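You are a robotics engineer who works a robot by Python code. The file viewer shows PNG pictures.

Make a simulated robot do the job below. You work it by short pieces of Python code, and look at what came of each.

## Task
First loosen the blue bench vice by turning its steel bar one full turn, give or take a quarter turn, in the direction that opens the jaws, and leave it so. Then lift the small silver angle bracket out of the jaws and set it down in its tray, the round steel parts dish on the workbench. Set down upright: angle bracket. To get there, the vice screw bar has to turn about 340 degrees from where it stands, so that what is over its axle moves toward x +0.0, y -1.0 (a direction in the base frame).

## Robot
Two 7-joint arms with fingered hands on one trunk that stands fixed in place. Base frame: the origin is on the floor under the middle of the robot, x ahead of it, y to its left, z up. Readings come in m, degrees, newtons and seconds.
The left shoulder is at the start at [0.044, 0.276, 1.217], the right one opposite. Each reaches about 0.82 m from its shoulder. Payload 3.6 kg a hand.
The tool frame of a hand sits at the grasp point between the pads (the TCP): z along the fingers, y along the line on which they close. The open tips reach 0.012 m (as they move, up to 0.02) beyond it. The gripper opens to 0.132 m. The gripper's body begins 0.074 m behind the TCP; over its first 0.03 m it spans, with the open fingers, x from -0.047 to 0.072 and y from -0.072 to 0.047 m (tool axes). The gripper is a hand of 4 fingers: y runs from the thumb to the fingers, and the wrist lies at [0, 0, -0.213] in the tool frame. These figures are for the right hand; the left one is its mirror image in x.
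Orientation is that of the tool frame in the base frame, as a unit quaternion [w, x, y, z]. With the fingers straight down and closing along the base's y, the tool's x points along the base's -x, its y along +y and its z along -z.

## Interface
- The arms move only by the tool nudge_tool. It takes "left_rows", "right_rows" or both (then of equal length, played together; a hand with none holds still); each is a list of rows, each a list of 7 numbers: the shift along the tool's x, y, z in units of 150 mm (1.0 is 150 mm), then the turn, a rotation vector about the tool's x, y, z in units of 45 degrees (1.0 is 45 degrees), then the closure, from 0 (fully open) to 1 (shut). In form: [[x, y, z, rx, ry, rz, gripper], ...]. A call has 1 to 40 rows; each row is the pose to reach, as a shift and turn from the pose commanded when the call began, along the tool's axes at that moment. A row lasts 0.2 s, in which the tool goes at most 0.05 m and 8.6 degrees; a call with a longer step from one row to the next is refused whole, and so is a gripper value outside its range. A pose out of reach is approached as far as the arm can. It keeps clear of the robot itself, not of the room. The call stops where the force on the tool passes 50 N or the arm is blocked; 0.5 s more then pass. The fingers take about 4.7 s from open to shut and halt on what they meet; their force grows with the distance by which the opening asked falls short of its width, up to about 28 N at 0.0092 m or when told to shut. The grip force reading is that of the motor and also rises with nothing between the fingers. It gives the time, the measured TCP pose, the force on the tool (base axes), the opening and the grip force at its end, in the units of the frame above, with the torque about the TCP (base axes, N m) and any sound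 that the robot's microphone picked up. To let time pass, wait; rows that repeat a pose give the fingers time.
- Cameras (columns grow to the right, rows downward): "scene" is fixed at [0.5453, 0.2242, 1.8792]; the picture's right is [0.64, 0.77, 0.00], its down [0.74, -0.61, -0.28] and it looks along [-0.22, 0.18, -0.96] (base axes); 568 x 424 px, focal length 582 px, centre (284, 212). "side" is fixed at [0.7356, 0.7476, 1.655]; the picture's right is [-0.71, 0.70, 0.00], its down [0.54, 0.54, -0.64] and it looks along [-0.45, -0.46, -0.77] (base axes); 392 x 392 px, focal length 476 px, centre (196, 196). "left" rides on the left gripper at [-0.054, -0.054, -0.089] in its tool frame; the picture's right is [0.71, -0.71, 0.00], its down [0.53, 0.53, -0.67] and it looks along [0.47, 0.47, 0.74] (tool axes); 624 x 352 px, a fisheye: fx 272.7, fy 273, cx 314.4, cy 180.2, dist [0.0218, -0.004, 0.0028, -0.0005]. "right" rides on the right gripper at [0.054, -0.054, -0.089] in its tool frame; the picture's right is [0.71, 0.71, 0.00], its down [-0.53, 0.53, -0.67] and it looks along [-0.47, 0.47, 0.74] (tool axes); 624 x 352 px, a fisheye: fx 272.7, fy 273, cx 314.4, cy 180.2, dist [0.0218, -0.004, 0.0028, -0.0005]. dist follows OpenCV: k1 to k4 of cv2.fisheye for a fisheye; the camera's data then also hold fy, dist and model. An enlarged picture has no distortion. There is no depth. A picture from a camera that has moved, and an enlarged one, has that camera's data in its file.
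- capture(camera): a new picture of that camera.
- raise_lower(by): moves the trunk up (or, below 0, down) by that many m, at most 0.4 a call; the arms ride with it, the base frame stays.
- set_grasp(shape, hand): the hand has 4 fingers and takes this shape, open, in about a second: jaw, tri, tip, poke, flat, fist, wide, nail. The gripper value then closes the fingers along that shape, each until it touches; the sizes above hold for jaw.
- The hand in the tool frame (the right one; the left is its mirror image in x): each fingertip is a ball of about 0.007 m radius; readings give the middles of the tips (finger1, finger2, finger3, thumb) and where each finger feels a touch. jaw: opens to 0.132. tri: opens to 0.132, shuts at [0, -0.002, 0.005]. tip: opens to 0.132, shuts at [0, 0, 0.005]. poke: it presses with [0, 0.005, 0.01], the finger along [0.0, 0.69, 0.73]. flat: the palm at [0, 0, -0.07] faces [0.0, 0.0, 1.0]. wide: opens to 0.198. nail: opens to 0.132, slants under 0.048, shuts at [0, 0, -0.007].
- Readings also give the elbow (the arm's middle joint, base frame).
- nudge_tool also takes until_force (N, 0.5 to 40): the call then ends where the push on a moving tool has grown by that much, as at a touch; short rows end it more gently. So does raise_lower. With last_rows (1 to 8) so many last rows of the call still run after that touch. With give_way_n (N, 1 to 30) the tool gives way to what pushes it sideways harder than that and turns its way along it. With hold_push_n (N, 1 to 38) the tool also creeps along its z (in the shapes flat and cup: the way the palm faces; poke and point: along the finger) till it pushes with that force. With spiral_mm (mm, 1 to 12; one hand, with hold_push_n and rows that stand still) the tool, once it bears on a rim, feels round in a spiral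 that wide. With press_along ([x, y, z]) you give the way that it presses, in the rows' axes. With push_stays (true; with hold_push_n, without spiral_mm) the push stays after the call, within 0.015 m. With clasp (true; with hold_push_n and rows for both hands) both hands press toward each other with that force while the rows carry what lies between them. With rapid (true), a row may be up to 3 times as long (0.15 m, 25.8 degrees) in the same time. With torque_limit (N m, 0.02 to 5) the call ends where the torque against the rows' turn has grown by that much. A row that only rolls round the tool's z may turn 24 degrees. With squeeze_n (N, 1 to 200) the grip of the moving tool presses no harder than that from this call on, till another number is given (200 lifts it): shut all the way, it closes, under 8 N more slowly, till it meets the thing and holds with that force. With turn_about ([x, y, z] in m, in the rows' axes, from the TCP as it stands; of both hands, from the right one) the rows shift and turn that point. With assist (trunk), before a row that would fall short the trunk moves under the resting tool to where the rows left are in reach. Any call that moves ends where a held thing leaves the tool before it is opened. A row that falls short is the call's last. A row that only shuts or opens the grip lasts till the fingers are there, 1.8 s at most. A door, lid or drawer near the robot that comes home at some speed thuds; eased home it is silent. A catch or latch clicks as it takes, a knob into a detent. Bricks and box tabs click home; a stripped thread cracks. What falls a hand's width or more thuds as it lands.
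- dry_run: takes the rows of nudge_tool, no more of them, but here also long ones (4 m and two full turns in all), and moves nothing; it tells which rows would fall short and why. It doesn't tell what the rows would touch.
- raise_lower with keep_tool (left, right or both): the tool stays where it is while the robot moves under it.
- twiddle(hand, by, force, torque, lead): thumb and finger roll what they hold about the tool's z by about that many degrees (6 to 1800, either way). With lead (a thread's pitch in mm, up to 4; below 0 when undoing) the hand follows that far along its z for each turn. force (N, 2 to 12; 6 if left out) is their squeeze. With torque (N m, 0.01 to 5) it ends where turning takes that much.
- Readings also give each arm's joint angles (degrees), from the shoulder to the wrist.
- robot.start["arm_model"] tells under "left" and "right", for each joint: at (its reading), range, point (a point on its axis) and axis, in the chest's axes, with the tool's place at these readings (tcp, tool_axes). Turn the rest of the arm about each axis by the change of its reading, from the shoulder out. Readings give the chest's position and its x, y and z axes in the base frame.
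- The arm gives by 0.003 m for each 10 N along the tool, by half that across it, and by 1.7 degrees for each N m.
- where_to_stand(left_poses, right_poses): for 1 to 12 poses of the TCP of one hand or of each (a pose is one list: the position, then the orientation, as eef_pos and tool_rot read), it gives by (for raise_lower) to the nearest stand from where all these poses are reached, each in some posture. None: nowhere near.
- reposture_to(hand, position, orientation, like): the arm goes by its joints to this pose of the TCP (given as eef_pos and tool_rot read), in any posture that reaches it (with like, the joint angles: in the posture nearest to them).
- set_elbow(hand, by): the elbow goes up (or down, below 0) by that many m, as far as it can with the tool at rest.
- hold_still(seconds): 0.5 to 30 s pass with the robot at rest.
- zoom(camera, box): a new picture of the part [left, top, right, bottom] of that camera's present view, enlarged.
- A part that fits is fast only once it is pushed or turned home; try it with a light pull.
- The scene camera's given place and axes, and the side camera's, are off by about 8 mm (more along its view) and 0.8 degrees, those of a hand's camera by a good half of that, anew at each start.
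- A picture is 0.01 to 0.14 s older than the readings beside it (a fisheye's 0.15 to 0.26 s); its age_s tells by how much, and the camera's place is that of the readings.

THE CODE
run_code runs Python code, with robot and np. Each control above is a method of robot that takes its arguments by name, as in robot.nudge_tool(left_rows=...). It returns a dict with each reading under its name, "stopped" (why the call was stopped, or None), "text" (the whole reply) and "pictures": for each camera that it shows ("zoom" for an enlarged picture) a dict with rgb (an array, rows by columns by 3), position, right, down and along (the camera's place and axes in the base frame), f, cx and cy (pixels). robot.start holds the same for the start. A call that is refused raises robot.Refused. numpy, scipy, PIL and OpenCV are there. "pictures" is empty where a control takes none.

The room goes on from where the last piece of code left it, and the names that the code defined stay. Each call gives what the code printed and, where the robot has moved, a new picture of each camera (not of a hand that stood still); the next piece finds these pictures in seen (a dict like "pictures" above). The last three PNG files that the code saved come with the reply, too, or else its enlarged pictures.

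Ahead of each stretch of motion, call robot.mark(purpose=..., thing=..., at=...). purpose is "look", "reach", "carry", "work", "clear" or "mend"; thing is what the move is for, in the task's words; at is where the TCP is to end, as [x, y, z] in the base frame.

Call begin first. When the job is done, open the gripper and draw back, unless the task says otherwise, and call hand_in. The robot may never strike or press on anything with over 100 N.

Request:
begin()

```text
The code runs in /workdir/runs/start0.
clock: 0.0
left_eef_pos: [0.3413, 0.3629, 1.2446]
left_tool_rot: [0.0, 0.0, 1.0, 0.0]
left_wrist_force: [-1.4, 0.5, -0.6]
left_ft_torque: [0.01, 0.02, 0.01]
left_grip_width: 0.1317
left_finger_force: 0.1
left_shape: jaw
left_fingertips: [[-0.0729, 0.0001, 0.0053], [0.0011, 0.0728, 0.0048], [0.0728, -0.0001, 0.0054], [0.0004, -0.0732, 0.0058]]
left_joint angles: [92.4, 89.3, -50.3, 109.9, -59.3, 115.2, -38.6]
left_elbow: [0.1653, 0.5462, 1.3225]
right_eef_pos: [0.3494, 0.0625, 1.1793]
right_tool_rot: [0.001, 0.001, 1.0, 0.0]
right_wrist_force: [0.4, -0.3, -0.1]
right_ft_torque: [-0.01, 0.0, 0.05]
right_grip_width: 0.132
right_finger_force: 0.0
right_shape: jaw
right_fingertips: [[0.0719, 0.0003, 0.0052], [0.0002, 0.0707, 0.0055], [-0.0725, -0.0004, 0.0051], [-0.0006, -0.073, 0.0046]]
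right_joint angles: [105.9, 15.2, -55.7, 83.4, 102.4, -107.2, 4.0]
right_elbow: [0.3405, -0.2127, 1.3016]
trunk travel left (down, up): [-0.473, 0.202]
chest position: [0.004, 0.0003, 1.1948]
chest axes: [[0.9999, -0.0001, -0.016], [0.0001, 1.0, -0.0001], [0.016, 0.0001, 0.9999]]
at 0 s; pictures: scene, right, left, side
```

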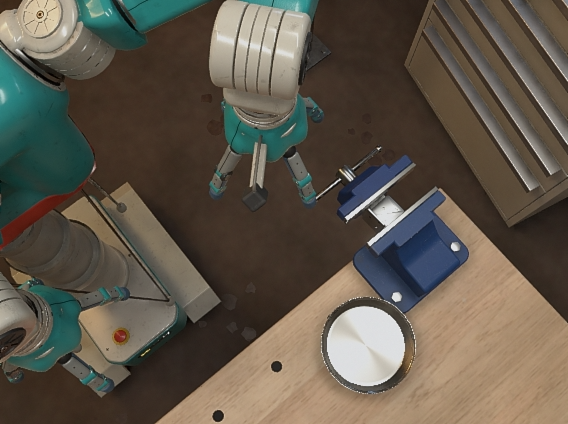

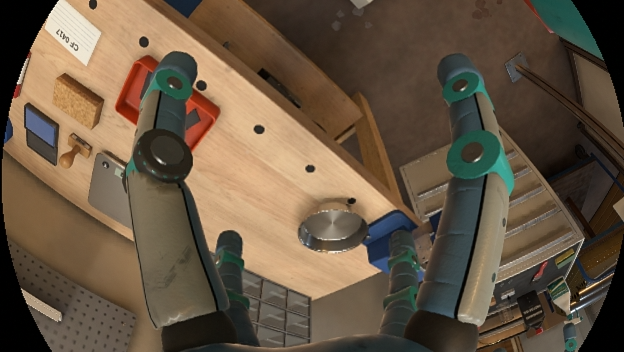

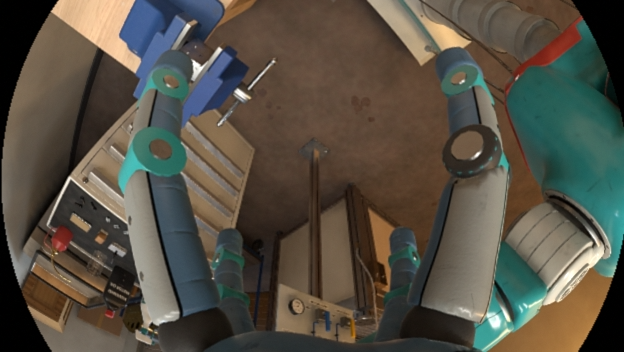

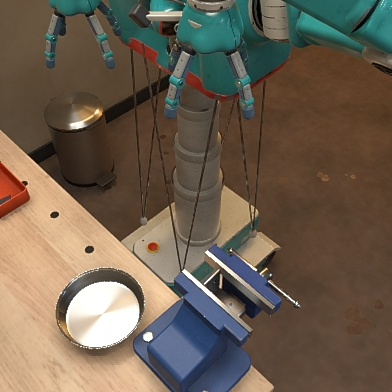

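```python
print(robot.start.keys())
print(robot.start['arm_model'])
for k,v in robot.start['pictures'].items():
    print(k,{a:b for a,b in v.items() if a!='rgb'})
z1=robot.zoom(camera='scene',box=[305,130,465,250])
z2=robot.zoom(camera='side',box=[175,225,315,365])
z3=robot.zoom(camera='left',box=[150,10,300,140])
for z in (z1,z2,z3):
    p=z['pictures']['zoom'];print({a:b for a,b in p.items() if a!='rgb'},p['rgb'].shape)
```

```text
dict_keys(['stopped', 'text', 'clock', 'left_eef_pos', 'left_tool_rot', 'left_wrist_force', 'left_ft_torque', 'left_grip_width', 'left_finger_force', 'left_shape', 'left_fingertips', 'left_joint angles', 'left_elbow', 'right_eef_pos', 'right_tool_rot', 'right_wrist_force', 'right_ft_torque', 'right_grip_width', 'right_finger_force', 'right_shape', 'right_fingertips', 'right_joint angles', 'right_elbow', 'trunk travel left (down, up)', 'chest position', 'chest axes', 'pictures', 'arm_model'])
{'left': {'at': [92.4, 89.29, -50.27, 109.92, -59.28, 115.24, -38.57], 'range': [[-66.0, 170.0], [-23.0, 147.0], [-147.0, 147.0], [2.0, 144.0], [-164.0, 164.0], [-115.0, 115.0], [-172.0, 172.0]], 'point': [[0.019, 0.2145, 0.0015], [0.0391, 0.2763, 0.0215], [0.0678, 0.3611, 0.049], [0.1554, 0.5464, 0.1298], [0.2221, 0.5019, 0.1837], [0.3313, 0.3635, 0.269], [0.3322, 0.3635, 0.2141]], 'axis': [[0.0002, -0.9553, -0.2956], [-0.0426, -0.2953, 0.9545], [-0.3069, -0.9053, -0.2938], [0.6404, 0.0319, -0.7673], [-0.5574, 0.7067, -0.4358], [0.7814, 0.6239, 0.0123], [-0.0162, 0.0005, 0.9999]], 'slides': [False, False, False, False, False, False, False], 'tcp': [0.3348, 0.3634, 0.0562], 'tool_axes': [[-0.9999, -0.0006, -0.0162], [-0.0006, 1.0, -0.0005], [0.0162, -0.0005, -0.9999]]}, 'right': {'at': [105.95, 15.23, -55.67, 83.41, 102.4, -107.15, 3.98], 'range': [[-66.0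, 170.0], [-23.0, 147.0], [-147.0, 147.0], [2.0, 144.0], [-164.0, 164.0], [-115.0, 115.0], [-172.0, 172.0]], 'point': [[0.019, -0.2147, 0.0015], [0.0383, -0.2751, 0.026], [0.1283, -0.2645, 0.0496], [0.3328, -0.212, 0.1127], [0.3547, -0.124, 0.1462], [0.3408, 0.0626, 0.2038], [0.3417, 0.0626, 0.1488]], 'axis': [[-0.0002, -0.9554, 0.2955], [0.2754, -0.2841, -0.9184], [0.9608, 0.1138, 0.253], [-0.2091, -0.3023, 0.93], [-0.0709, 0.9532, 0.2939], [0.9975, 0.0693, 0.0159], [0.0159, 0.0001, -0.9999]], 'slides': [False, False, False, False, False, False, False], 'tcp': [0.3442, 0.0627, -0.0091], 'tool_axes': [[-0.9999, 0.0001, -0.0159], [0.0001, 1.0, 0.0001], [0.0159, 0.0001, -0.9999]]}}
scene {'position': array([0.5453, 0.2242, 1.8792]), 'right': array([0.6359, 0.7718, 0.    ]), 'down': array([ 0.7403, -0.61  , -0.2828]), 'along': array([-0.2182,  0.1798, -0.9592]), 'f': 582.5, 'cx': 284.0, 'cy': 212.0, 'age_s': 0.113}
right {'position': array([0.2964, 0.0094, 1.2692]), 'right': array([-0.7072,  0.707 ,  0.0014]), 'down': array([0.5262, 0.5251, 0.6689]), 'along': array([ 0.4722,  0.4738, -0.7433]), 'f': 272.7, 'cx': 314.4, 'cy': 180.2, 'fy': 273.0, 'dist': array([ 0.0218, -0.004 ,  0.0028, -0.0005]), 'model': 'fisheye', 'age_s': 0.259}
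left {'position': array([0.3963, 0.3094, 1.3347]), 'right': array([-7.073e-01, -7.069e-01,  7.000e-04]), 'down': array([-0.5252,  0.5262,  0.6689]), 'along': array([-0.4731,  0.4728, -0.7434]), 'f': 272.7, 'cx': 314.4, 'cy': 180.2, 'fy': 273.0, 'dist': array([ 0.0218, -0.004 ,  0.0028, -0.0005]), 'model': 'fisheye', 'age_s': 0.188}
side {'position': array([0.7356, 0.7476, 1.655 ]), 'right': array([-0.7099,  0.7043,  0.    ]), 'down': array([ 0.5389,  0.5433, -0.6438]), 'along': array([-0.4534, -0.457 , -0.7652]), 'f': 476.3, 'cx': 196.0, 'cy': 196.0, 'age_s': 0.109}
{'position': array([0.5453, 0.2242, 1.8792]), 'right': array([0.6359, 0.7718, 0.    ]), 'down': array([ 0.7403, -0.61  , -0.2828]), 'along': array([-0.2182,  0.1798, -0.9592]), 'f': 2058.0, 'cx': -72.9, 'cy': 289.7, 'age_s': 0.113} (424, 568, 3)
{'position': array([0.7356, 0.7476, 1.655 ]), 'right': array([-0.7099,  0.7043,  0.    ]), 'down': array([ 0.5389,  0.5433, -0.6438]), 'along': array([-0.4534, -0.457 , -0.7652]), 'f': 1333.7, 'cx': 58.8, 'cy': -81.2, 'age_s': 0.109} (392, 392, 3)
{'position': array([0.3963, 0.3094, 1.3347]), 'right': array([-7.073e-01, -7.069e-01,  7.000e-04]), 'down': array([-0.5252,  0.5262,  0.6689]), 'along': array([-0.4731,  0.4728, -0.7434]), 'f': 837.1, 'cx': 668.3, 'cy': 719.7, 'age_s': 0.188} (624, 624, 3)
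at 0 s; pictures: 002_zoom.png, 003_zoom.png, 004_zoom.png
```

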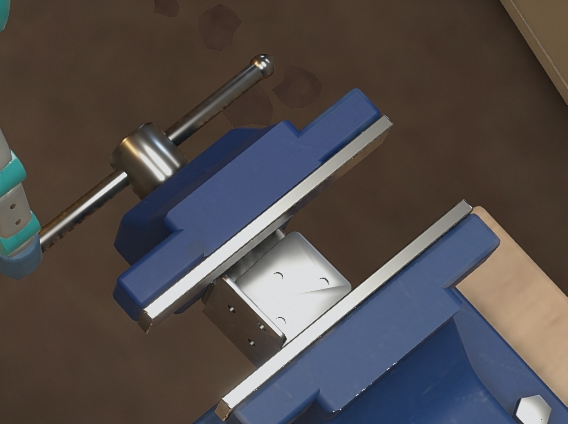

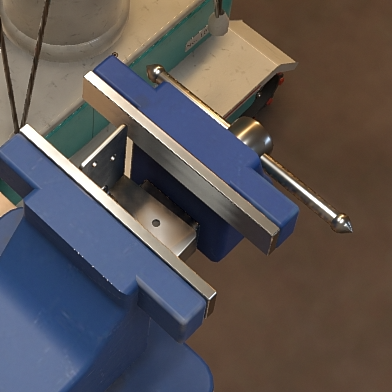

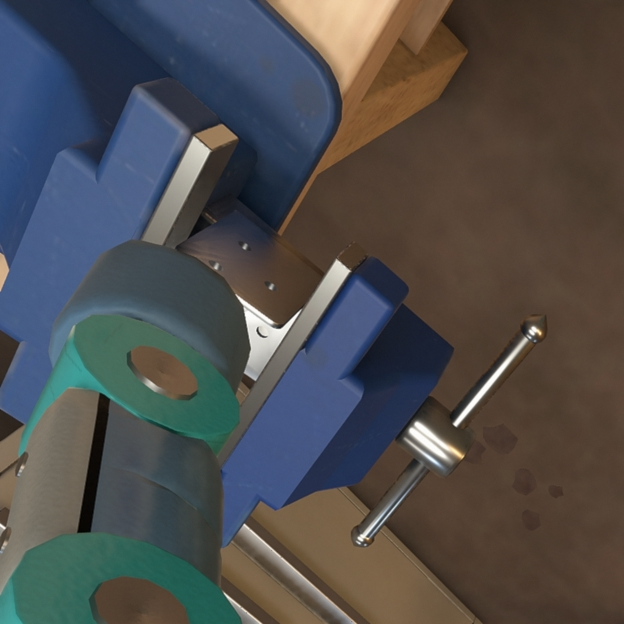

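```python
from PIL import Image
import cv2
from scipy.spatial.transform import Rotation as R
np.set_printoptions(precision=4,suppress=True)
def ray(p,u,v):
    if p.get('model')=='fisheye':
        K=np.array([[p['f'],0,p['cx']],[0,p['fy'],p['cy']],[0,0,1]])
        x,y=cv2.fisheye.undistortPoints(np.array([[[u,v]]],float),K,np.array(p['dist']))[0,0]
    else:
        x=(u-p['cx'])/p['f'];y=(v-p['cy'])/p['f']
    d=x*np.array(p['right'])+y*np.array(p['down'])+np.array(p['along'])
    return np.array(p['position']),d/np.linalg.norm(d)
def tri(*obs):
    A=np.zeros((3,3));b=np.zeros(3);rs=[]
    for p,u,v in obs:
        o,d=ray(p,u,v);M=np.eye(3)-np.outer(d,d);A+=M;b+=M@o;rs.append((o,M))
    X=np.linalg.solve(A,b)
    return X,np.array([np.linalg.norm(M@(X-o)) for o,M in rs])
def proj(p,X):
    d=np.array(X)-p['position'];c=np.array([d@p['right'],d@p['down'],d@p['along']])
    if p.get('model')=='fisheye':
        K=np.array([[p['f'],0,p['cx']],[0,p['fy'],p['cy']],[0,0,1]])
        return cv2.fisheye.projectPoints(c.reshape(1,1,3),np.zeros(3),np.zeros(3),K,np.array(p['dist']))[0][0,0]
    return np.array([p['cx']+p['f']*c[0]/c[2],p['cy']+p['f']*c[1]/c[2]])
def atz(p,u,v,z):
    o,d=ray(p,u,v);return o+d*(z-o[2])/d[2]
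S=z1['pictures']['zoom'];D=z2['pictures']['zoom'];L=z3['pictures']['zoom']
print('ball +y',tri((S,262,66),(D,342,224),(L,362,537)))
print('ball +y SD',tri((S,262,66),(D,342,224)))
print('ball -y',tri((D,157,74),(L,535,328)))
print('hub',tri((S,148,157),(D,250,138),(L,437,437)))
print('moving jaw +y top',tri((S,388,120),(D,277,232)))
print('moving jaw -y top',tri((S,146,316),(D,88,75),(L,348,264)))
print('fixed jaw +y top',tri((S,467,204),(D,213,294)))
print('fixed jaw -y top',tri((S,226,402),(D,24,128),(L,203,143)))
z4=robot.zoom(camera='scene',box=[345,180,425,240])
z5=robot.zoom(camera='side',box=[192,258,258,324])
z6=robot.zoom(camera='scene',box=[300,290,440,400])
```

```text
ball +y (array([0.3474, 0.6019, 0.9202]), array([0.0066, 0.002 , 0.0048]))
ball +y SD (array([0.3486, 0.603 , 0.9277]), array([0.0037, 0.0037]))
ball -y (array([0.3484, 0.4455, 0.9155]), array([0.0028, 0.0028]))
hub (array([0.3482, 0.5241, 0.9256]), array([0.0065, 0.003 , 0.0088]))
moving jaw +y top (array([0.4204, 0.5975, 1.0086]), array([0.0027, 0.0027]))
moving jaw -y top (array([0.419 , 0.4524, 0.9987]), array([0.0047, 0.0002, 0.005 ]))
fixed jaw +y top (array([0.472 , 0.5968, 1.0106]), array([0.0023, 0.0023]))
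fixed jaw -y top (array([0.4714, 0.4529, 1.002 ]), array([0.0049, 0.0005, 0.0052]))
at 0 s; pictures: 005_zoom.png, 006_zoom.png, 007_zoom.png
```

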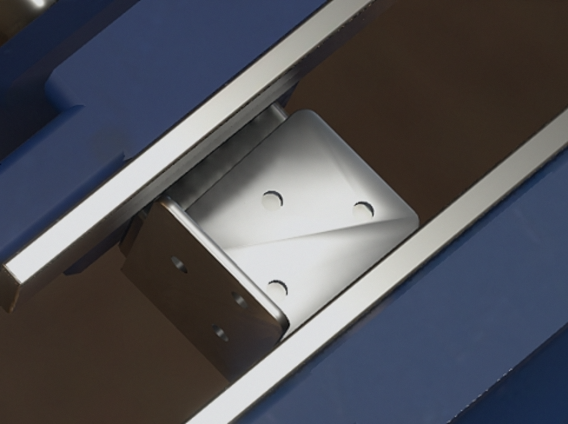

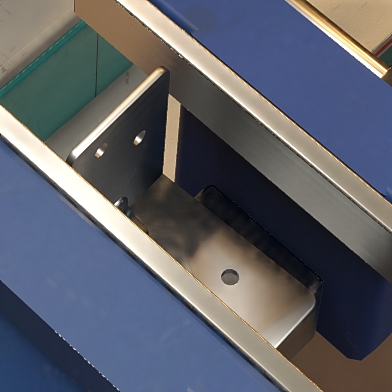

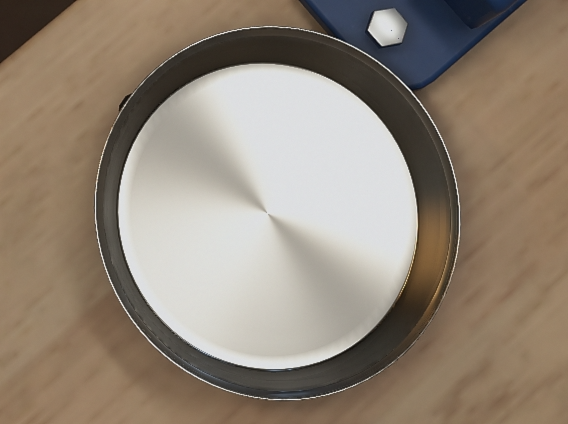

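```python
z7=robot.zoom(camera='side',box=[150,10,270,130])
z8=robot.zoom(camera='scene',box=[190,90,350,220])
z9=robot.zoom(camera='side',box=[40,212,220,392])
for z in (z4,z5,z6,z7,z8,z9):
    p=z['pictures']['zoom'];print({a:b for a,b in p.items() if a in('f','cx','cy')},p['rgb'].shape)
```

```text
{'f': 4116.1, 'cx': -429.7, 'cy': 226.1} (424, 568, 3)
{'f': 2829.1, 'cx': 23.8, 'cy': -368.2} (392, 392, 3)
{'f': 2245.1, 'cx': -47.5, 'cy': -300.7} (424, 568, 3)
{'f': 1556.0, 'cx': 150.3, 'cy': 607.6} (392, 392, 3)
{'f': 1899.7, 'cx': 329.7, 'cy': 397.9} (424, 568, 3)
{'f': 1037.3, 'cx': 339.7, 'cy': -34.8} (392, 392, 3)
at 0 s; pictures: 008_zoom.png, 009_zoom.png, 010_zoom.png
```

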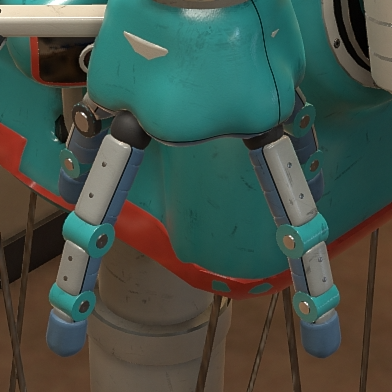

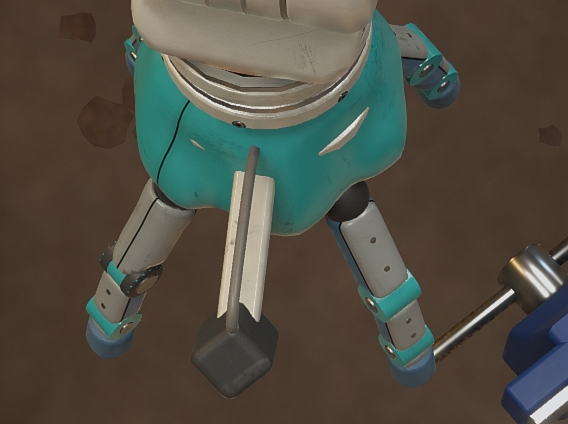

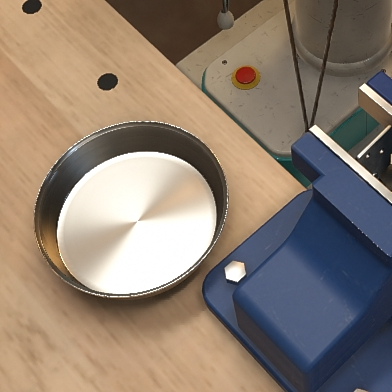

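```python
z10=robot.zoom(camera='right',box=[235,105,415,285])
z11=robot.zoom(camera='scene',box=[0,275,160,405])
z12=robot.zoom(camera='side',box=[35,0,130,95])
for z in (z10,z11,z12):
    p=z['pictures']['zoom'];print({a:b for a,b in p.items() if a in('f','cx','cy')},p['rgb'].shape)
```

```text
{'f': 867.4, 'cx': 272.4, 'cy': 256.8} (624, 624, 3)
{'f': 1899.7, 'cx': 926.3, 'cy': -205.5} (424, 568, 3)
{'f': 1965.5, 'cx': 664.3, 'cy': 808.8} (392, 392, 3)
at 0 s; pictures: 011_zoom.png, 012_zoom.png, 013_zoom.png
```

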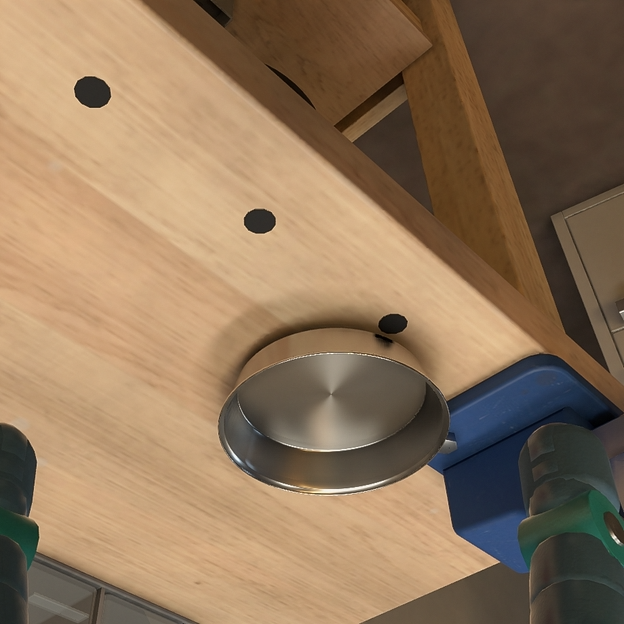

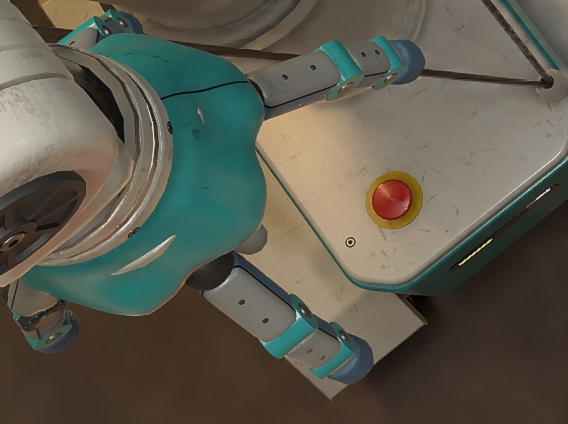

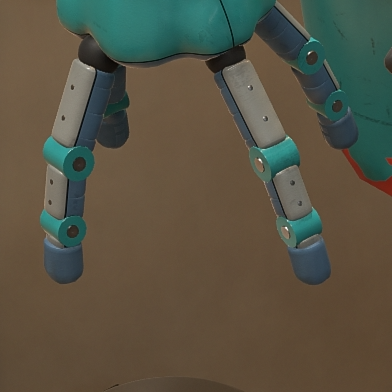

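```python
Z={i:globals()['z%d'%i]['pictures']['zoom'] for i in range(1,13)}
st=robot.start
def Rq(q): return R.from_quat([q[1],q[2],q[3],q[0]])
def qR(r):
    q=r.as_quat();return [float(q[3]),float(q[0]),float(q[1]),float(q[2])]
def tips(s,h): return np.array(s[h+'_eef_pos'])+Rq(s[h+'_tool_rot']).apply(np.array(s[h+'_fingertips']))
TL=tips(st,'left');TR=tips(st,'right')
for i in (7,8): print(i,[proj(Z[i],t).round(0) for t in TL])
for i in (11,12): print(i,[proj(Z[i],t).round(0) for t in TR])
print([proj(st['pictures']['left'],t).round(0) for t in TL])
print([proj(st['pictures']['right'],t).round(0) for t in TR])
```

```text
7 [array([ 46., 329.]), array([299., 327.]), array([284., 182.]), array([ 57., 181.])]
8 [array([397., 396.]), array([419., 125.]), array([142., 103.]), array([105., 369.])]
11 [array([133.,  62.]), array([400.,  92.]), array([352., 378.]), array([ 68., 350.])]
12 [array([317., 125.]), array([286., 255.]), array([ 43., 255.]), array([ 89., 122.])]
[array([179.,  60.]), array([232., 234.]), array([402., 232.]), array([454.,  60.])]
[array([451.,  58.]), array([399., 229.]), array([227., 231.]), array([174.,  57.])]
at 0 s; pictures: none, as the robot has not moved
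```

```python
from scipy.optimize import least_squares
camof={1:'scene',2:'side',3:'left',4:'scene',5:'side',6:'scene',7:'side',8:'scene',9:'side',10:'right',11:'scene',12:'side'}
for i in Z: Z[i]['cam']=camof[i]
P0={k:dict(v,cam=k) for k,v in st['pictures'].items()}
known=[(Z[7],66,337,TL[0]),(Z[7],321,339,TL[1]),(Z[8],412,367,TL[0]),(Z[8],108,338,TL[3]),(Z[8],440,91,TL[1]),
(Z[11],405,62,TR[1]),(Z[11],352,361,TR[2]),(Z[11],57,333,TR[3]),(Z[12],341,132,TR[0]),(Z[12],312,265,TR[1]),(Z[12],63,264,TR[2]),(Z[12],112,132,TR[3])]
feat={
'ball+':[(Z[1],262,66),(Z[2],342,224),(Z[3],362,537)],
'ball-':[(Z[2],157,74),(Z[3],535,328)],
'mj+':[(Z[1],389,119.5),(Z[2],277,232)],
'mj-':[(Z[1],147,316),(Z[2],88,75),(Z[3],344,264)],
'fj+':[(Z[1],467,204),(Z[2],212,295)],
'fj-':[(Z[1],226,403),(Z[2],23,128),(Z[3],203,142)],
'bolt':[(Z[6],386,27),(Z[9],235,271)],
'dish':[(Z[6],267,213),(Z[9],138,222),(Z[10],331,394)],
'h1':[(P0['scene'],276.5,366.5),(Z[9],107.5,81),(Z[10],260,221)],
'h2':[(P0['scene'],218,415.5),(Z[9],32,5),(Z[10],92.5,92)],
'estop':[(Z[11],392,199),(Z[9],244,74)],
'bh1':[(Z[4],179,265),(Z[5],140,138),(Z[3],270,287)],
'bh2':[(Z[4],239,299),(Z[5],101,150)],
'bbase_h':[(Z[4],272,201),(Z[5],230,276)],
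'btop-x':[(Z[4],165,199),(Z[5],163,69)],
'btop+x':[(Z[4],286,322),(Z[5],71,157)],
}
cams=['scene','side','left','right']
def corr(p,c):
    A=np.stack([p['right'],p['down'],p['along']],1)
    A2=A@R.from_rotvec(c[3:]).as_matrix()
    q=dict(p);q['position']=np.array(p['position'])+A@c[:3];q['right'],q['down'],q['along']=A2.T
    return q
def BA(feat,known,verbose=True):
    names=list(feat)
    x0=np.concatenate([np.zeros(24)]+[tri(*feat[n])[0] for n in names])
    def res(x):
        C={c:x[6*i:6*i+6] for i,c in enumerate(cams)};r=[]
        for c in cams:
            s=1 if c in('scene','side') else .55
            r+=list(C[c][:3]/(np.array([.005,.005,.008])*s))+list(C[c][3:]/(np.radians(.55)*s))
        for p,u,v,X in known:
            r+=list((proj(corr(p,C[p['cam']]),X)-[u,v])/p['f']/0.0018)
        for j,n in enumerate(names):
            for p,u,v in feat[n]:
                r+=list((proj(corr(p,C[p['cam']]),x[24+3*j:27+3*j])-[u,v])/p['f']/(0.0008 if p['cam'] in('scene','side') else 0.002))
        return np.array(r)
    s=least_squares(res,x0,loss='soft_l1',f_scale=2,x_scale=0.01)
    cov=np.linalg.inv(s.jac.T@s.jac);sd=np.sqrt(np.diag(cov))
    C={c:s.x[6*i:6*i+6] for i,c in enumerate(cams)}
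    X={n:s.x[24+3*j:27+3*j] for j,n in enumerate(names)}
    if verbose:
        for c in cams: print(c,C[c][:3],np.degrees(C[c][3:]))
        for j,n in enumerate(names): print(n,X[n],sd[24+3*j:27+3*j],[(proj(corr(p,C[p['cam']]),X[n])-[u,v]).round(1).tolist() for p,u,v in feat[n]])
        print([(proj(corr(p,C[p['cam']]),Xk)-[u,v]).round(1).tolist() for p,u,v,Xk in known])
    return C,X
C,X=BA(feat,known)
```

```text
scene [-0.006   0.0029  0.0163] [-0.5952  0.1256 -0.3051]
side [-0.0043 -0.0026  0.0041] [ 0.1933 -0.3399 -0.2241]
left [ 0.0014 -0.0015 -0.0004] [ 0.0405 -0.0365  0.1925]
right [-0.0004 -0.0033 -0.0011] [ 0.4157  0.031  -0.1255]
ball+ [0.3515 0.5897 0.9257] [0.0018 0.0018 0.0028] [[-0.9, 0.1], [0.3, -0.0], [-0.9, -0.3]]
ball- [0.3517 0.4384 0.9244] [0.0017 0.0014 0.0028] [[-0.3, 0.1], [0.1, 0.5]]
mj+ [0.4225 0.5851 1.0062] [0.0016 0.0016 0.0025] [[-0.0, -0.1], [-0.1, 0.0]]
mj- [0.4223 0.4437 1.0036] [0.0013 0.0012 0.002 ] [[0.2, -0.8], [-0.1, 0.0], [0.1, -0.5]]
fj+ [0.4735 0.5845 1.0063] [0.0016 0.0016 0.0025] [[0.2, 0.9], [0.4, -0.2]]
fj- [0.4736 0.4438 1.0045] [0.0013 0.0012 0.002 ] [[0.2, 1.3], [0.9, -0.3], [-0.1, -0.2]]
bolt [0.561  0.4472 0.9022] [0.0017 0.0015 0.0028] [[-0.0, -0.1], [-0.0, 0.0]]
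dish [0.5875 0.358  0.8925] [0.0017 0.0014 0.0026] [[0.2, -0.6], [-0.5, -0.0], [0.9, -0.6]]
h1 [0.5216 0.2247 0.882 ] [0.0015 0.0013 0.0024] [[0.0, -0.1], [-0.1, -0.0], [-0.4, -0.1]]
h2 [0.5214 0.1051 0.8825] [0.0015 0.0015 0.0025] [[0.0, -0.0], [0.1, -0.0], [-0.4, -0.0]]
estop [ 0.1814 -0.0502  0.2559] [0.0052 0.0058 0.0122] [[0.1, 0.5], [0.3, -0.1]]
bh1 [0.4403 0.4819 0.9781] [0.0014 0.0013 0.0022] [[1.3, -2.5], [-2.5, 0.4], [0.8, 0.4]]
bh2 [0.4558 0.4826 0.9915] [0.0014 0.0013 0.0023] [[-0.4, -1.6], [-0.9, 0.4]]
bbase_h [0.4391 0.5175 0.9465] [0.0017 0.0015 0.0027] [[0.1, 0.4], [0.2, -0.1]]
btop-x [0.4306 0.4814 1.0024] [0.0014 0.0013 0.0022] [[0.5, 2.1], [1.1, -0.5]]
btop+x [0.4675 0.4833 1.0033] [0.0014 0.0013 0.0022] [[0.1, 0.2], [0.1, -0.1]]
[[0.7, 1.8], [-0.4, -1.3], [0.5, 0.8], [4.5, 0.9], [-4.3, -0.5], [-6.3, 5.7], [-2.6, -1.4], [2.0, -3.3], [-0.9, 2.5], [-2.8, -0.0], [2.8, 0.0], [0.0, -0.8]]
at 0 s; pictures: none, as the robot has not moved
```

```python
def zoom(cam,box):
    p=robot.zoom(camera=cam,box=box)['pictures']['zoom'];p['cam']=cam
    i=max(Z)+1;Z[i]=p;print('zoom',i);return p
zoom('left',[205,50,290,135])
zoom('scene',[310,140,400,220])
zoom('scene',[345,170,485,315])
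```

```text
zoom 13
zoom 14
zoom 15
at 0 s; pictures: 014_zoom.png, 015_zoom.png, 016_zoom.png
```

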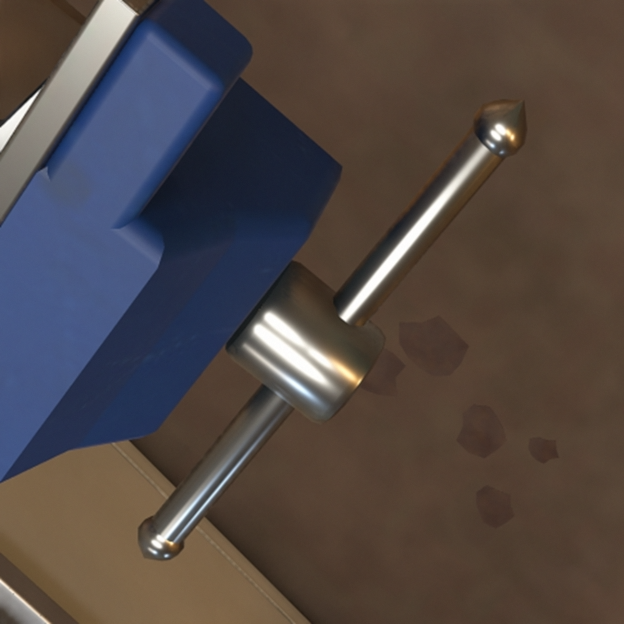

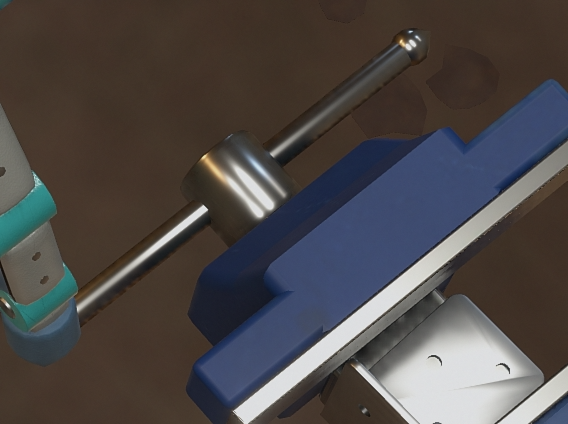

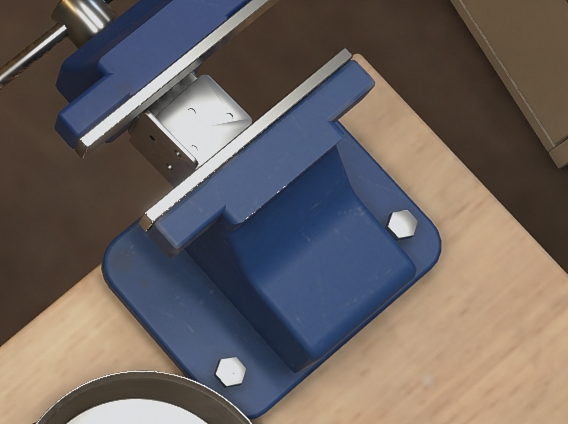

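```python
def K(i): return corr(Z[i],C[Z[i]['cam']])
def atax(p,u,v,ax,val):
    o,d=ray(p,u,v);return o+d*(val-o[ax])/d[ax]
print('front +y upper',tri((K(13),158,432),(K(14),366,140)))
print('front -y upper',tri((K(13),306,238),(K(14),197,277)))
print('front -y lower',tri((K(13),341,167),(K(14),188,316)))
print('hub base',atz(K(13),296,261,.925),atz(K(13),227,350,.925),'hub end',atz(K(13),385,333,.925),atz(K(13),322,423,.925))
print('bar at hub',atz(K(13),348,312,.925),atz(K(13),277,395,.925),atz(K(14),277,153,.925),atz(K(14),203,211,.925))
print('balls',atz(K(13),501,127,.925),atz(K(13),160,537,.925),atz(K(14),411,46,.925))
print('rear body corner',tri((K(15),311,356),(K(9),240,288)))
# dish rim
rim6=[(96,210),(460,215),(277,27),(280,400),(150,77),(408,84),(148,343),(407,346)]
rim9=[(34,220),(229,190),(140,121),(120,297)]
rim10=[(218,425),(450,420),(335,353),(325,494)]
def f(x):
    r=[]
    for i,pts in((6,rim6[:4]),(9,rim9),(10,rim10)):
        for u,v in pts:
            q=atz(K(i),u,v,x[2]);r.append(np.linalg.norm(q[:2]-x[:2])-x[3])
    return r
s=least_squares(f,[.587,.358,.92,.08]);print('rim',s.x,np.array(s.fun))
fl6=[(119,215),(418,218),(267,63),(269,369)];fl9=[(57,230),(216,212),(140,152)];fl10=[(238,400),(426,393),(325,451)]
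def f(x):
    r=[]
    for i,pts in((6,fl6),(9,fl9),(10,fl10)):
        for u,v in pts:
            q=atz(K(i),u,v,x[2]);r.append(np.linalg.norm(q[:2]-x[:2])-x[3])
    return r
s=least_squares(f,[.587,.358,.89,.07]);print('floor',s.x,np.array(s.fun))

AM=st['arm_model']
def fk(h,q,s=None,full=False):
    s=s or st
    m=AM[h];Rm=np.eye(3);t=np.zeros(3);pts=[]
    for i in range(7):
        a=np.array(m['axis'][i]);a/=np.linalg.norm(a);p=np.array(m['point'][i])
        pts.append(Rm@p+t)
        r=R.from_rotvec(a*np.radians(q[i]-m['at'][i])).as_matrix()
        t=Rm@(p-r@p)+t;Rm=Rm@r
    Cx=np.array(s['chest axes']).T;c=np.array(s['chest position'])
    pos=Cx@(Rm@np.array(m['tcp'])+t)+c;rot=Cx@Rm@np.array(m['tool_axes']).T
    if full: return pos,rot,np.array([Cx@p+c for p in pts])
    return pos,rot
print(fk('left',st['left_joint angles'],full=True))
```

```text
front +y upper (array([0.3698, 0.5518, 0.9413]), array([0.0003, 0.0003]))
front -y upper (array([0.3728, 0.4765, 0.9575]), array([0.0011, 0.0011]))
front -y lower (array([0.3725, 0.4792, 0.907 ]), array([0.0002, 0.0002]))
hub base [0.3683 0.4984 0.925 ] [0.3678 0.5299 0.925 ] hub end [0.3418 0.4978 0.925 ] [0.3391 0.5295 0.925 ]
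bar at hub [0.3517 0.5    0.925 ] [0.3519 0.5312 0.925 ] [0.3522 0.5323 0.925 ] [0.3521 0.5009 0.925 ]
balls [0.3521 0.4383 0.925 ] [0.3515 0.5892 0.925 ] [0.3519 0.5906 0.925 ]
rear body corner (array([0.5795, 0.4766, 0.9485]), array([0.0022, 0.0022]))
rim [0.5874 0.3579 0.9226 0.0744] [-0.0003  0.0004 -0.0002  0.0005 -0.0003  0.0011  0.0003 -0.0002  0.0007
 -0.0002 -0.0009 -0.0009]
floor [0.5879 0.358  0.8936 0.063 ] [-0.0001  0.0002 -0.0002  0.0001 -0.0004 -0.0002  0.0002  0.0002  0.0002
 -0.0001]
(array([0.3399, 0.3637, 1.2455]), array([[-1.0001, -0.0007,  0.0005],
       [-0.0007,  1.    , -0.001 ],
       [-0.0005, -0.001 , -1.0001]]), array([[0.023 , 0.2148, 1.196 ],
       [0.0435, 0.2766, 1.2156],
       [0.0726, 0.3614, 1.2427],
       [0.1615, 0.5467, 1.322 ],
       [0.2291, 0.5023, 1.3748],
       [0.3397, 0.3639, 1.4584],
       [0.3398, 0.3639, 1.4035]]))
at 0 s; pictures: none, as the robot has not moved
```

```python
rng=np.array(AM['left']['range'])
def ik(pos,rot,q0,fix=None,s=None,w=1e-4):
    def f(q):
        p,r=fk('left',q,s)
        e=list((p-pos)*10)+list(R.from_matrix(r@rot.T).as_rotvec())+list((q-q0)*w*0.01)
        if fix: e+= [(q[i]-v)*0.01 for i,v in fix.items()]
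        return e
    o=least_squares(f,np.clip(q0,rng[:,0]+.1,rng[:,1]-.1),bounds=(rng[:,0],rng[:,1]))
    return o.x,np.linalg.norm(o.fun[:6])
AX=np.array([0.352,0.5145,0.925])
def Rturn(phi):
    # tool z=+x ; at phi=0 tool x=+y, tool y=+z
    return R.from_rotvec([np.radians(phi),0,0]).as_matrix()@np.array([[0,0,1],[1,0,0],[0,1,0]],float)
rs=np.random.default_rng(0);sol=[]
for k in range(80):
    q0=rs.uniform(rng[:,0],rng[:,1])
    q,e=ik(AX,Rturn(-20),q0)
    if e<1e-3:
        el=fk('left',q,full=True)[2][3];sol.append(np.r_[q,el])
sol=np.array(sol);np.set_printoptions(linewidth=200,precision=3)
print(sol[np.lexsort((sol[:,1],np.sign(sol[:,5])))])
```

```text
[[  11.493  -14.138   80.7    114.54    75.381  -80.223  -57.643    0.083    0.233    0.892]
 [   9.726  -13.842   78.557  114.518   76.192  -78.52   -57.207    0.075    0.234    0.89 ]
 [  39.174  -10.654  114.333  114.297   60.368 -105.976  -68.008    0.205    0.233    0.941]
 [  48.266   -5.551  125.798  113.982   52.352 -115.     -74.436    0.245    0.249    0.969]
 [  48.266   -5.551  125.798  113.982   52.352 -115.     -74.436    0.245    0.249    0.969]
 [ -12.439   -3.634   50.896  113.87    88.109  -53.553  -53.516   -0.033    0.285    0.887]
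 [ -14.47    -1.899   48.217  113.779   89.63   -50.696  -53.457   -0.043    0.293    0.889]
 [ -18.483    2.117   42.78   113.584   93.165  -44.574  -53.688   -0.065    0.311    0.896]
 [ -20.487    4.467   39.972  113.48    95.311  -41.234  -54.068   -0.076    0.322    0.9  ]
 [ -20.715    4.751   39.648  113.468   95.577  -40.841  -54.127   -0.077    0.323    0.901]
 [ -24.34     9.792   34.329  113.267  100.664  -34.158  -55.728   -0.096    0.346    0.912]
 [ -25.922   12.355   31.885  113.176  103.625  -30.958  -57.027   -0.104    0.358    0.918]
 [ -27.2     14.622   29.837  113.1    106.556  -28.229  -58.534   -0.111    0.368    0.924]
 [ -30.654   21.873   23.84   112.889  119.183  -20.196  -66.83    -0.126    0.4      0.944]
 [ -35.86    38.754   11.702  112.565 -163.656  -11.595 -134.617   -0.137    0.47     0.999]
 [ -35.955   39.213   11.388  112.559 -161.043  -11.748 -136.981   -0.137    0.472    1.   ]
 [ -36.567   42.52     9.128  112.518 -144.531  -13.412 -151.703   -0.135    0.485    1.012]
 [ -37.3     47.963    5.375  112.466 -125.946  -17.597 -167.339   -0.13     0.504    1.031]
 [ -37.521   50.533    3.567  112.45  -119.885  -19.919 -172.      -0.127    0.513    1.04 ]
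 [ -37.521   50.533    3.567  112.45  -119.885  -19.919 -172.      -0.127    0.513    1.04 ]
 [  14.959  -14.536   84.908  114.595 -106.205   83.533  121.471    0.099    0.229    0.896]
 [   6.819  -13.21    75.038  114.496 -102.457   75.69   123.495    0.062    0.238    0.888]
 [  -4.338   -8.977   61.275  114.206  -96.908   63.766  125.629    0.009    0.259    0.884]
 [  48.239   -5.567  125.766  114.011 -127.603  115.     105.615    0.245    0.249    0.969]
 [ -10.395   -5.202   53.575  113.979  -93.291   56.318  126.369   -0.022    0.277    0.886]
 [ -13.469   -2.774   49.565  113.846  -91.139   52.15   126.55    -0.038    0.289    0.888]
 [ -28.622   17.387   27.493  113.025  -69.356   25.062  119.082   -0.117    0.381    0.931]
 [ -28.846   17.848   27.109  113.011  -68.602   24.545  118.604   -0.118    0.383    0.933]
 [ -33.084   28.408   18.972  112.731  -41.105   14.342   97.178   -0.134    0.429    0.964]
 [ -35.371   36.563   13.224  112.566    3.08    11.216   57.467   -0.138    0.462    0.991]
 [ -36.275   40.881   10.254  112.501   27.745   12.507   35.138   -0.136    0.479    1.006]
 [ -37.519   50.574    3.524  112.415   60.154   19.99     7.984   -0.127    0.513    1.04 ]
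 [ -37.038   64.062   -6.936  112.449   78.92    33.615   -3.228   -0.098    0.553    1.087]
 [ -26.735   82.918  -30.626  113.113   93.05    54.834   -5.396   -0.028    0.589    1.149]
 [  62.367   84.876 -145.172  113.286  109.863   93.864    2.723    0.149    0.574    1.208]
 [  60.128   86.183 -141.867  113.41   108.901   92.233    2.135    0.141    0.577    1.208]
 [ -21.672   86.222  -38.311  113.402   95.194   59.097   -5.06    -0.011    0.592    1.16 ]
 [  58.92    86.803 -140.136  113.475  108.443   91.429    1.857    0.137    0.578    1.207]
 [ -14.91    89.107  -47.666  113.744   97.116   63.264   -4.582    0.006    0.595    1.169]
 [ -12.507   89.866  -50.841  113.853   97.646   64.489   -4.416    0.012    0.595    1.172]
 [  -6.572   91.334  -58.475  114.091   98.732   67.147   -4.021    0.023    0.596    1.177]
 [  40.675   92.113 -116.223  114.24   104.24    82.8     -0.74     0.096    0.589    1.201]
 [  37.73    92.539 -112.573  114.324  103.82    81.746   -1.014    0.091    0.59     1.2  ]
 [  35.08    92.855 -109.313  114.388  103.474   80.84    -1.243    0.086    0.591    1.199]
 [  33.497   93.017 -107.374  114.423  103.279   80.313   -1.374    0.084    0.591    1.199]
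 [  28.514   93.403 -101.307  114.507  102.711   78.714   -1.758    0.076    0.592    1.197]
 [  25.374   93.558  -97.503  114.542  102.378   77.738   -1.983    0.072    0.593    1.195]
 [  13.271   93.568  -82.883  114.542  101.168   74.038   -2.779    0.054    0.595    1.19 ]
 [ 167.842  130.371  127.259  105.838   92.199   64.486   -0.712    0.014    0.579    1.178]
 [ 159.149  133.231  138.571  106.25    88.764   59.948   -0.798   -0.005    0.576    1.169]
 [ 155.083  135.227  144.269  106.472   86.692   57.194   -0.695   -0.016    0.573    1.162]]
at 0 s; pictures: none, as the robot has not moved
```

```python
q_start=np.array(st['left_joint angles'])
PRE=np.array([0.300,0.5145,0.925])
def showpath(qa,qb,s=None,n=10):
    for t in np.linspace(0,1,n+1):
        p,r,pts=fk('left',qa+(qb-qa)*t,s,full=True)
        tp=p+(r@np.array([[.073,0,.012],[0,.073,.012],[-.073,0,.012],[0,-.073,.012]]).T).T
        print(round(t,1),p,'z',r[:,2],'elbow',pts[3],'tips xmax',tp[:,0].max().round(3),'zmin',tp[:,2].min().round(3))
for q2 in (50,60,70,80):
    qA,e=ik(PRE,Rturn(-16),np.array([-35,q2,-10,115,-95,-40,165.]),fix={1:q2});print(qA,e,fk('left',qA,full=True)[2][3])
    qB,e=ik(PRE,Rturn(-196),np.array([-35,q2,-10,115,85,40,165.]),fix={1:q2});print(qB,e)
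showpath(q_start,qA);print();showpath(q_start,qB)
Rdown=Rq([0,0,1,0]).as_matrix()
PICK=np.array([0.448,0.482,0.99]);sol=[]
for k in range(40):
    q0=rs.uniform(rng[:,0],rng[:,1])
    q,e=ik(PICK,Rdown,q0)
    if e<1e-3: sol.append(np.r_[q,fk('left',q,full=True)[2][3]])
sol=np.array(sol);print(sol[np.lexsort((sol[:,9],np.sign(sol[:,5])))])
```

```text
[ -47.783   52.624    2.887  118.398 -108.785  -27.117  172.   ] 0.07398605253552618 [-0.162  0.512  1.076]
[-47.773  52.625   2.85  118.376  71.203  27.156 172.   ] 0.07398478672458081
[ -47.709   61.295   -2.777  117.152 -104.359  -36.073  172.   ] 0.046525669307465996 [-0.14   0.538  1.103]
[-47.695  61.295  -2.819 117.131  75.63   36.111 172.   ] 0.046517588017457596
[-46.242  70.479 -10.128 116.303 -99.437 -45.703 172.   ] 0.024857207995897163 [-0.11   0.562  1.131]
[-46.222  70.479 -10.175 116.284  80.555  45.741 172.   ] 0.02484256557977876
[-41.745  80.102 -20.927 116.027 -93.968 -56.217 172.   ] 0.011013201977882565 [-0.071  0.581  1.158]
[-41.716  80.102 -20.985 116.01   86.026  56.256 172.   ] 0.010994618691565242
0.0 [0.34  0.364 1.246] z [ 0.    -0.001 -1.   ] elbow [0.161 0.547 1.322] tips xmax 0.413 zmin 1.233
0.1 [0.386 0.337 1.186] z [ 0.061 -0.199 -0.978] elbow [0.167 0.555 1.291] tips xmax 0.453 zmin 1.159
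0.2 [0.424 0.318 1.13 ] z [ 0.149 -0.368 -0.918] elbow [0.164 0.563 1.259] tips xmax 0.48 zmin 1.094
0.3 [0.453 0.31  1.078] z [ 0.265 -0.493 -0.828] elbow [0.154 0.571 1.227] tips xmax 0.524 zmin 1.037
0.4 [0.472 0.314 1.032] z [ 0.403 -0.566 -0.72 ] elbow [0.136 0.578 1.198] tips xmax 0.543 zmin 0.975
0.5 [0.48  0.33  0.991] z [ 0.551 -0.579 -0.602] elbow [0.111 0.584 1.173] tips xmax 0.537 zmin 0.925
0.6 [0.474 0.356 0.957] z [ 0.696 -0.534 -0.481] elbow [0.079 0.589 1.154] tips xmax 0.526 zmin 0.893
0.7 [0.453 0.392 0.932] z [ 0.823 -0.438 -0.362] elbow [0.043 0.591 1.142] tips xmax 0.503 zmin 0.879
0.8 [0.416 0.433 0.916] z [ 0.921 -0.303 -0.244] elbow [0.005 0.59  1.138] tips xmax 0.455 zmin 0.849
0.9 [0.364 0.475 0.914] z [ 0.981 -0.148 -0.125] elbow [-0.034  0.587  1.144] tips xmax 0.388 zmin 0.84
1.0 [0.3   0.514 0.925] z [ 1.     0.009 -0.002] elbow [-0.071  0.581  1.158] tips xmax 0.313 zmin 0.855

0.0 [0.34  0.364 1.246] z [ 0.    -0.001 -1.   ] elbow [0.161 0.547 1.322] tips xmax 0.413 zmin 1.233
0.1 [0.31  0.329 1.197] z [-0.294 -0.236 -0.926] elbow [0.167 0.555 1.291] tips xmax 0.372 zmin 1.16
0.2 [0.278 0.298 1.175] z [-0.533 -0.464 -0.708] elbow [0.164 0.563 1.259] tips xmax 0.32 zmin 1.115
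0.3 [0.258 0.275 1.174] z [-0.651 -0.659 -0.377] elbow [0.154 0.571 1.227] tips xmax 0.306 zmin 1.107
0.4 [0.258 0.265 1.185] z [-0.606 -0.796  0.001] elbow [0.136 0.578 1.198] tips xmax 0.294 zmin 1.131
0.5 [0.278 0.272 1.193] z [-0.397 -0.85   0.346] elbow [0.111 0.584 1.173] tips xmax 0.34 zmin 1.13
0.6 [0.312 0.297 1.183] z [-0.065 -0.811  0.582] elbow [0.079 0.589 1.154] tips xmax 0.374 zmin 1.138
0.7 [0.346 0.34  1.149] z [ 0.321 -0.68   0.659] elbow [0.043 0.591 1.142] tips xmax 0.409 zmin 1.103
0.8 [0.363 0.396 1.089] z [ 0.673 -0.477  0.565] elbow [0.005 0.59  1.138] tips xmax 0.425 zmin 1.046
0.9 [0.351 0.457 1.01 ] z [ 0.916 -0.234  0.325] elbow [-0.034  0.587  1.144] tips xmax 0.389 zmin 0.947
1.0 [0.3   0.514 0.925] z [ 1.     0.009 -0.002] elbow [-0.071  0.581  1.158] tips xmax 0.313 zmin 0.855
[[  34.044   60.287   -8.026   91.856   65.976 -115.     106.98     0.186    0.534    1.092]
 [  34.044   60.287   -8.026   91.856   65.976 -115.     106.98     0.186    0.534    1.092]
 [  34.044   60.287   -8.026   91.856   65.976 -115.     106.98     0.186    0.534    1.092]
 [  70.39    -0.657   75.424   93.56   -64.948 -115.      20.276    0.331    0.241    1.092]
 [  70.39    -0.657   75.424   93.56   -64.948 -115.      20.276    0.331    0.241    1.092]
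 [  36.833   68.828  -19.263   92.048   75.603 -106.082  110.308    0.177    0.552    1.13 ]
 [  36.987   69.125  -19.712   92.059   75.928 -105.754  110.396    0.177    0.553    1.131]
 [  80.9     -2.054   89.681   93.661  -75.733 -104.191   16.171    0.343    0.22     1.139]
 [ 107.91     7.503  127.458   93.078 -102.711  -72.611   15.743    0.345    0.223    1.283]
 [ 106.762   83.504 -125.741   93.092  113.272  -62.68   106.654    0.19     0.531    1.325]
 [ 118.61    19.479  145.26    92.532 -121.285  -56.181   23.108    0.328    0.264    1.351]
 [ -59.067  146.547   28.198   83.732  137.346  -54.469   93.344    0.2      0.477    1.353]
 [ -58.919  146.704   27.869   83.742  137.653  -54.338   93.17     0.201    0.476    1.353]
 [  34.052   60.313   -8.051   91.882 -113.977  115.     -72.98     0.186    0.534    1.092]
 [  34.052   60.313   -8.051   91.882 -113.977  115.     -72.98     0.186    0.534    1.092]
 [  70.415   -0.657   75.433   93.542  115.04   115.    -159.71     0.331    0.241    1.092]
 [  70.415   -0.657   75.433   93.542  115.04   115.    -159.71     0.331    0.241    1.092]
 [  72.24    -1.095   77.927   93.572  113.002  113.142 -160.621    0.333    0.237    1.1  ]
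 [  80.069   -2.034   88.537   93.637  105.065  105.082 -163.57     0.342    0.221    1.135]
 [  86.085   -1.756   96.665   93.617   99.474   98.731 -164.981    0.346    0.214    1.164]
 [  47.56    79.932  -41.652   92.718  -92.051   92.486  -67.635    0.171    0.565    1.191]
 [  54.901   83.278  -53.334   93.069  -87.715   87.207  -67.616    0.171    0.565    1.216]
 [ 100.158    2.498  116.087   93.335   86.167   82.706 -165.753    0.349    0.212    1.238]
 [ 102.299    3.657  119.153   93.264   83.903   80.041 -165.513    0.349    0.214    1.25 ]
 [  83.304   87.142  -92.912   93.634  -76.946   73.605  -69.44     0.178    0.553    1.278]
 [  87.873   86.946  -99.096   93.601  -75.333   71.673  -69.943    0.179    0.55     1.286]
 [  92.158   86.568 -104.94    93.538  -73.727   69.823  -70.492    0.181    0.547    1.295]
 [ -59.065  146.559   28.213   83.723  -42.645   54.492  -86.647    0.2      0.477    1.353]
 [ -58.718  146.935   27.437   83.745  -41.914   54.182  -87.063    0.201    0.475    1.354]]
at 0 s; pictures: none, as the robot has not moved
```

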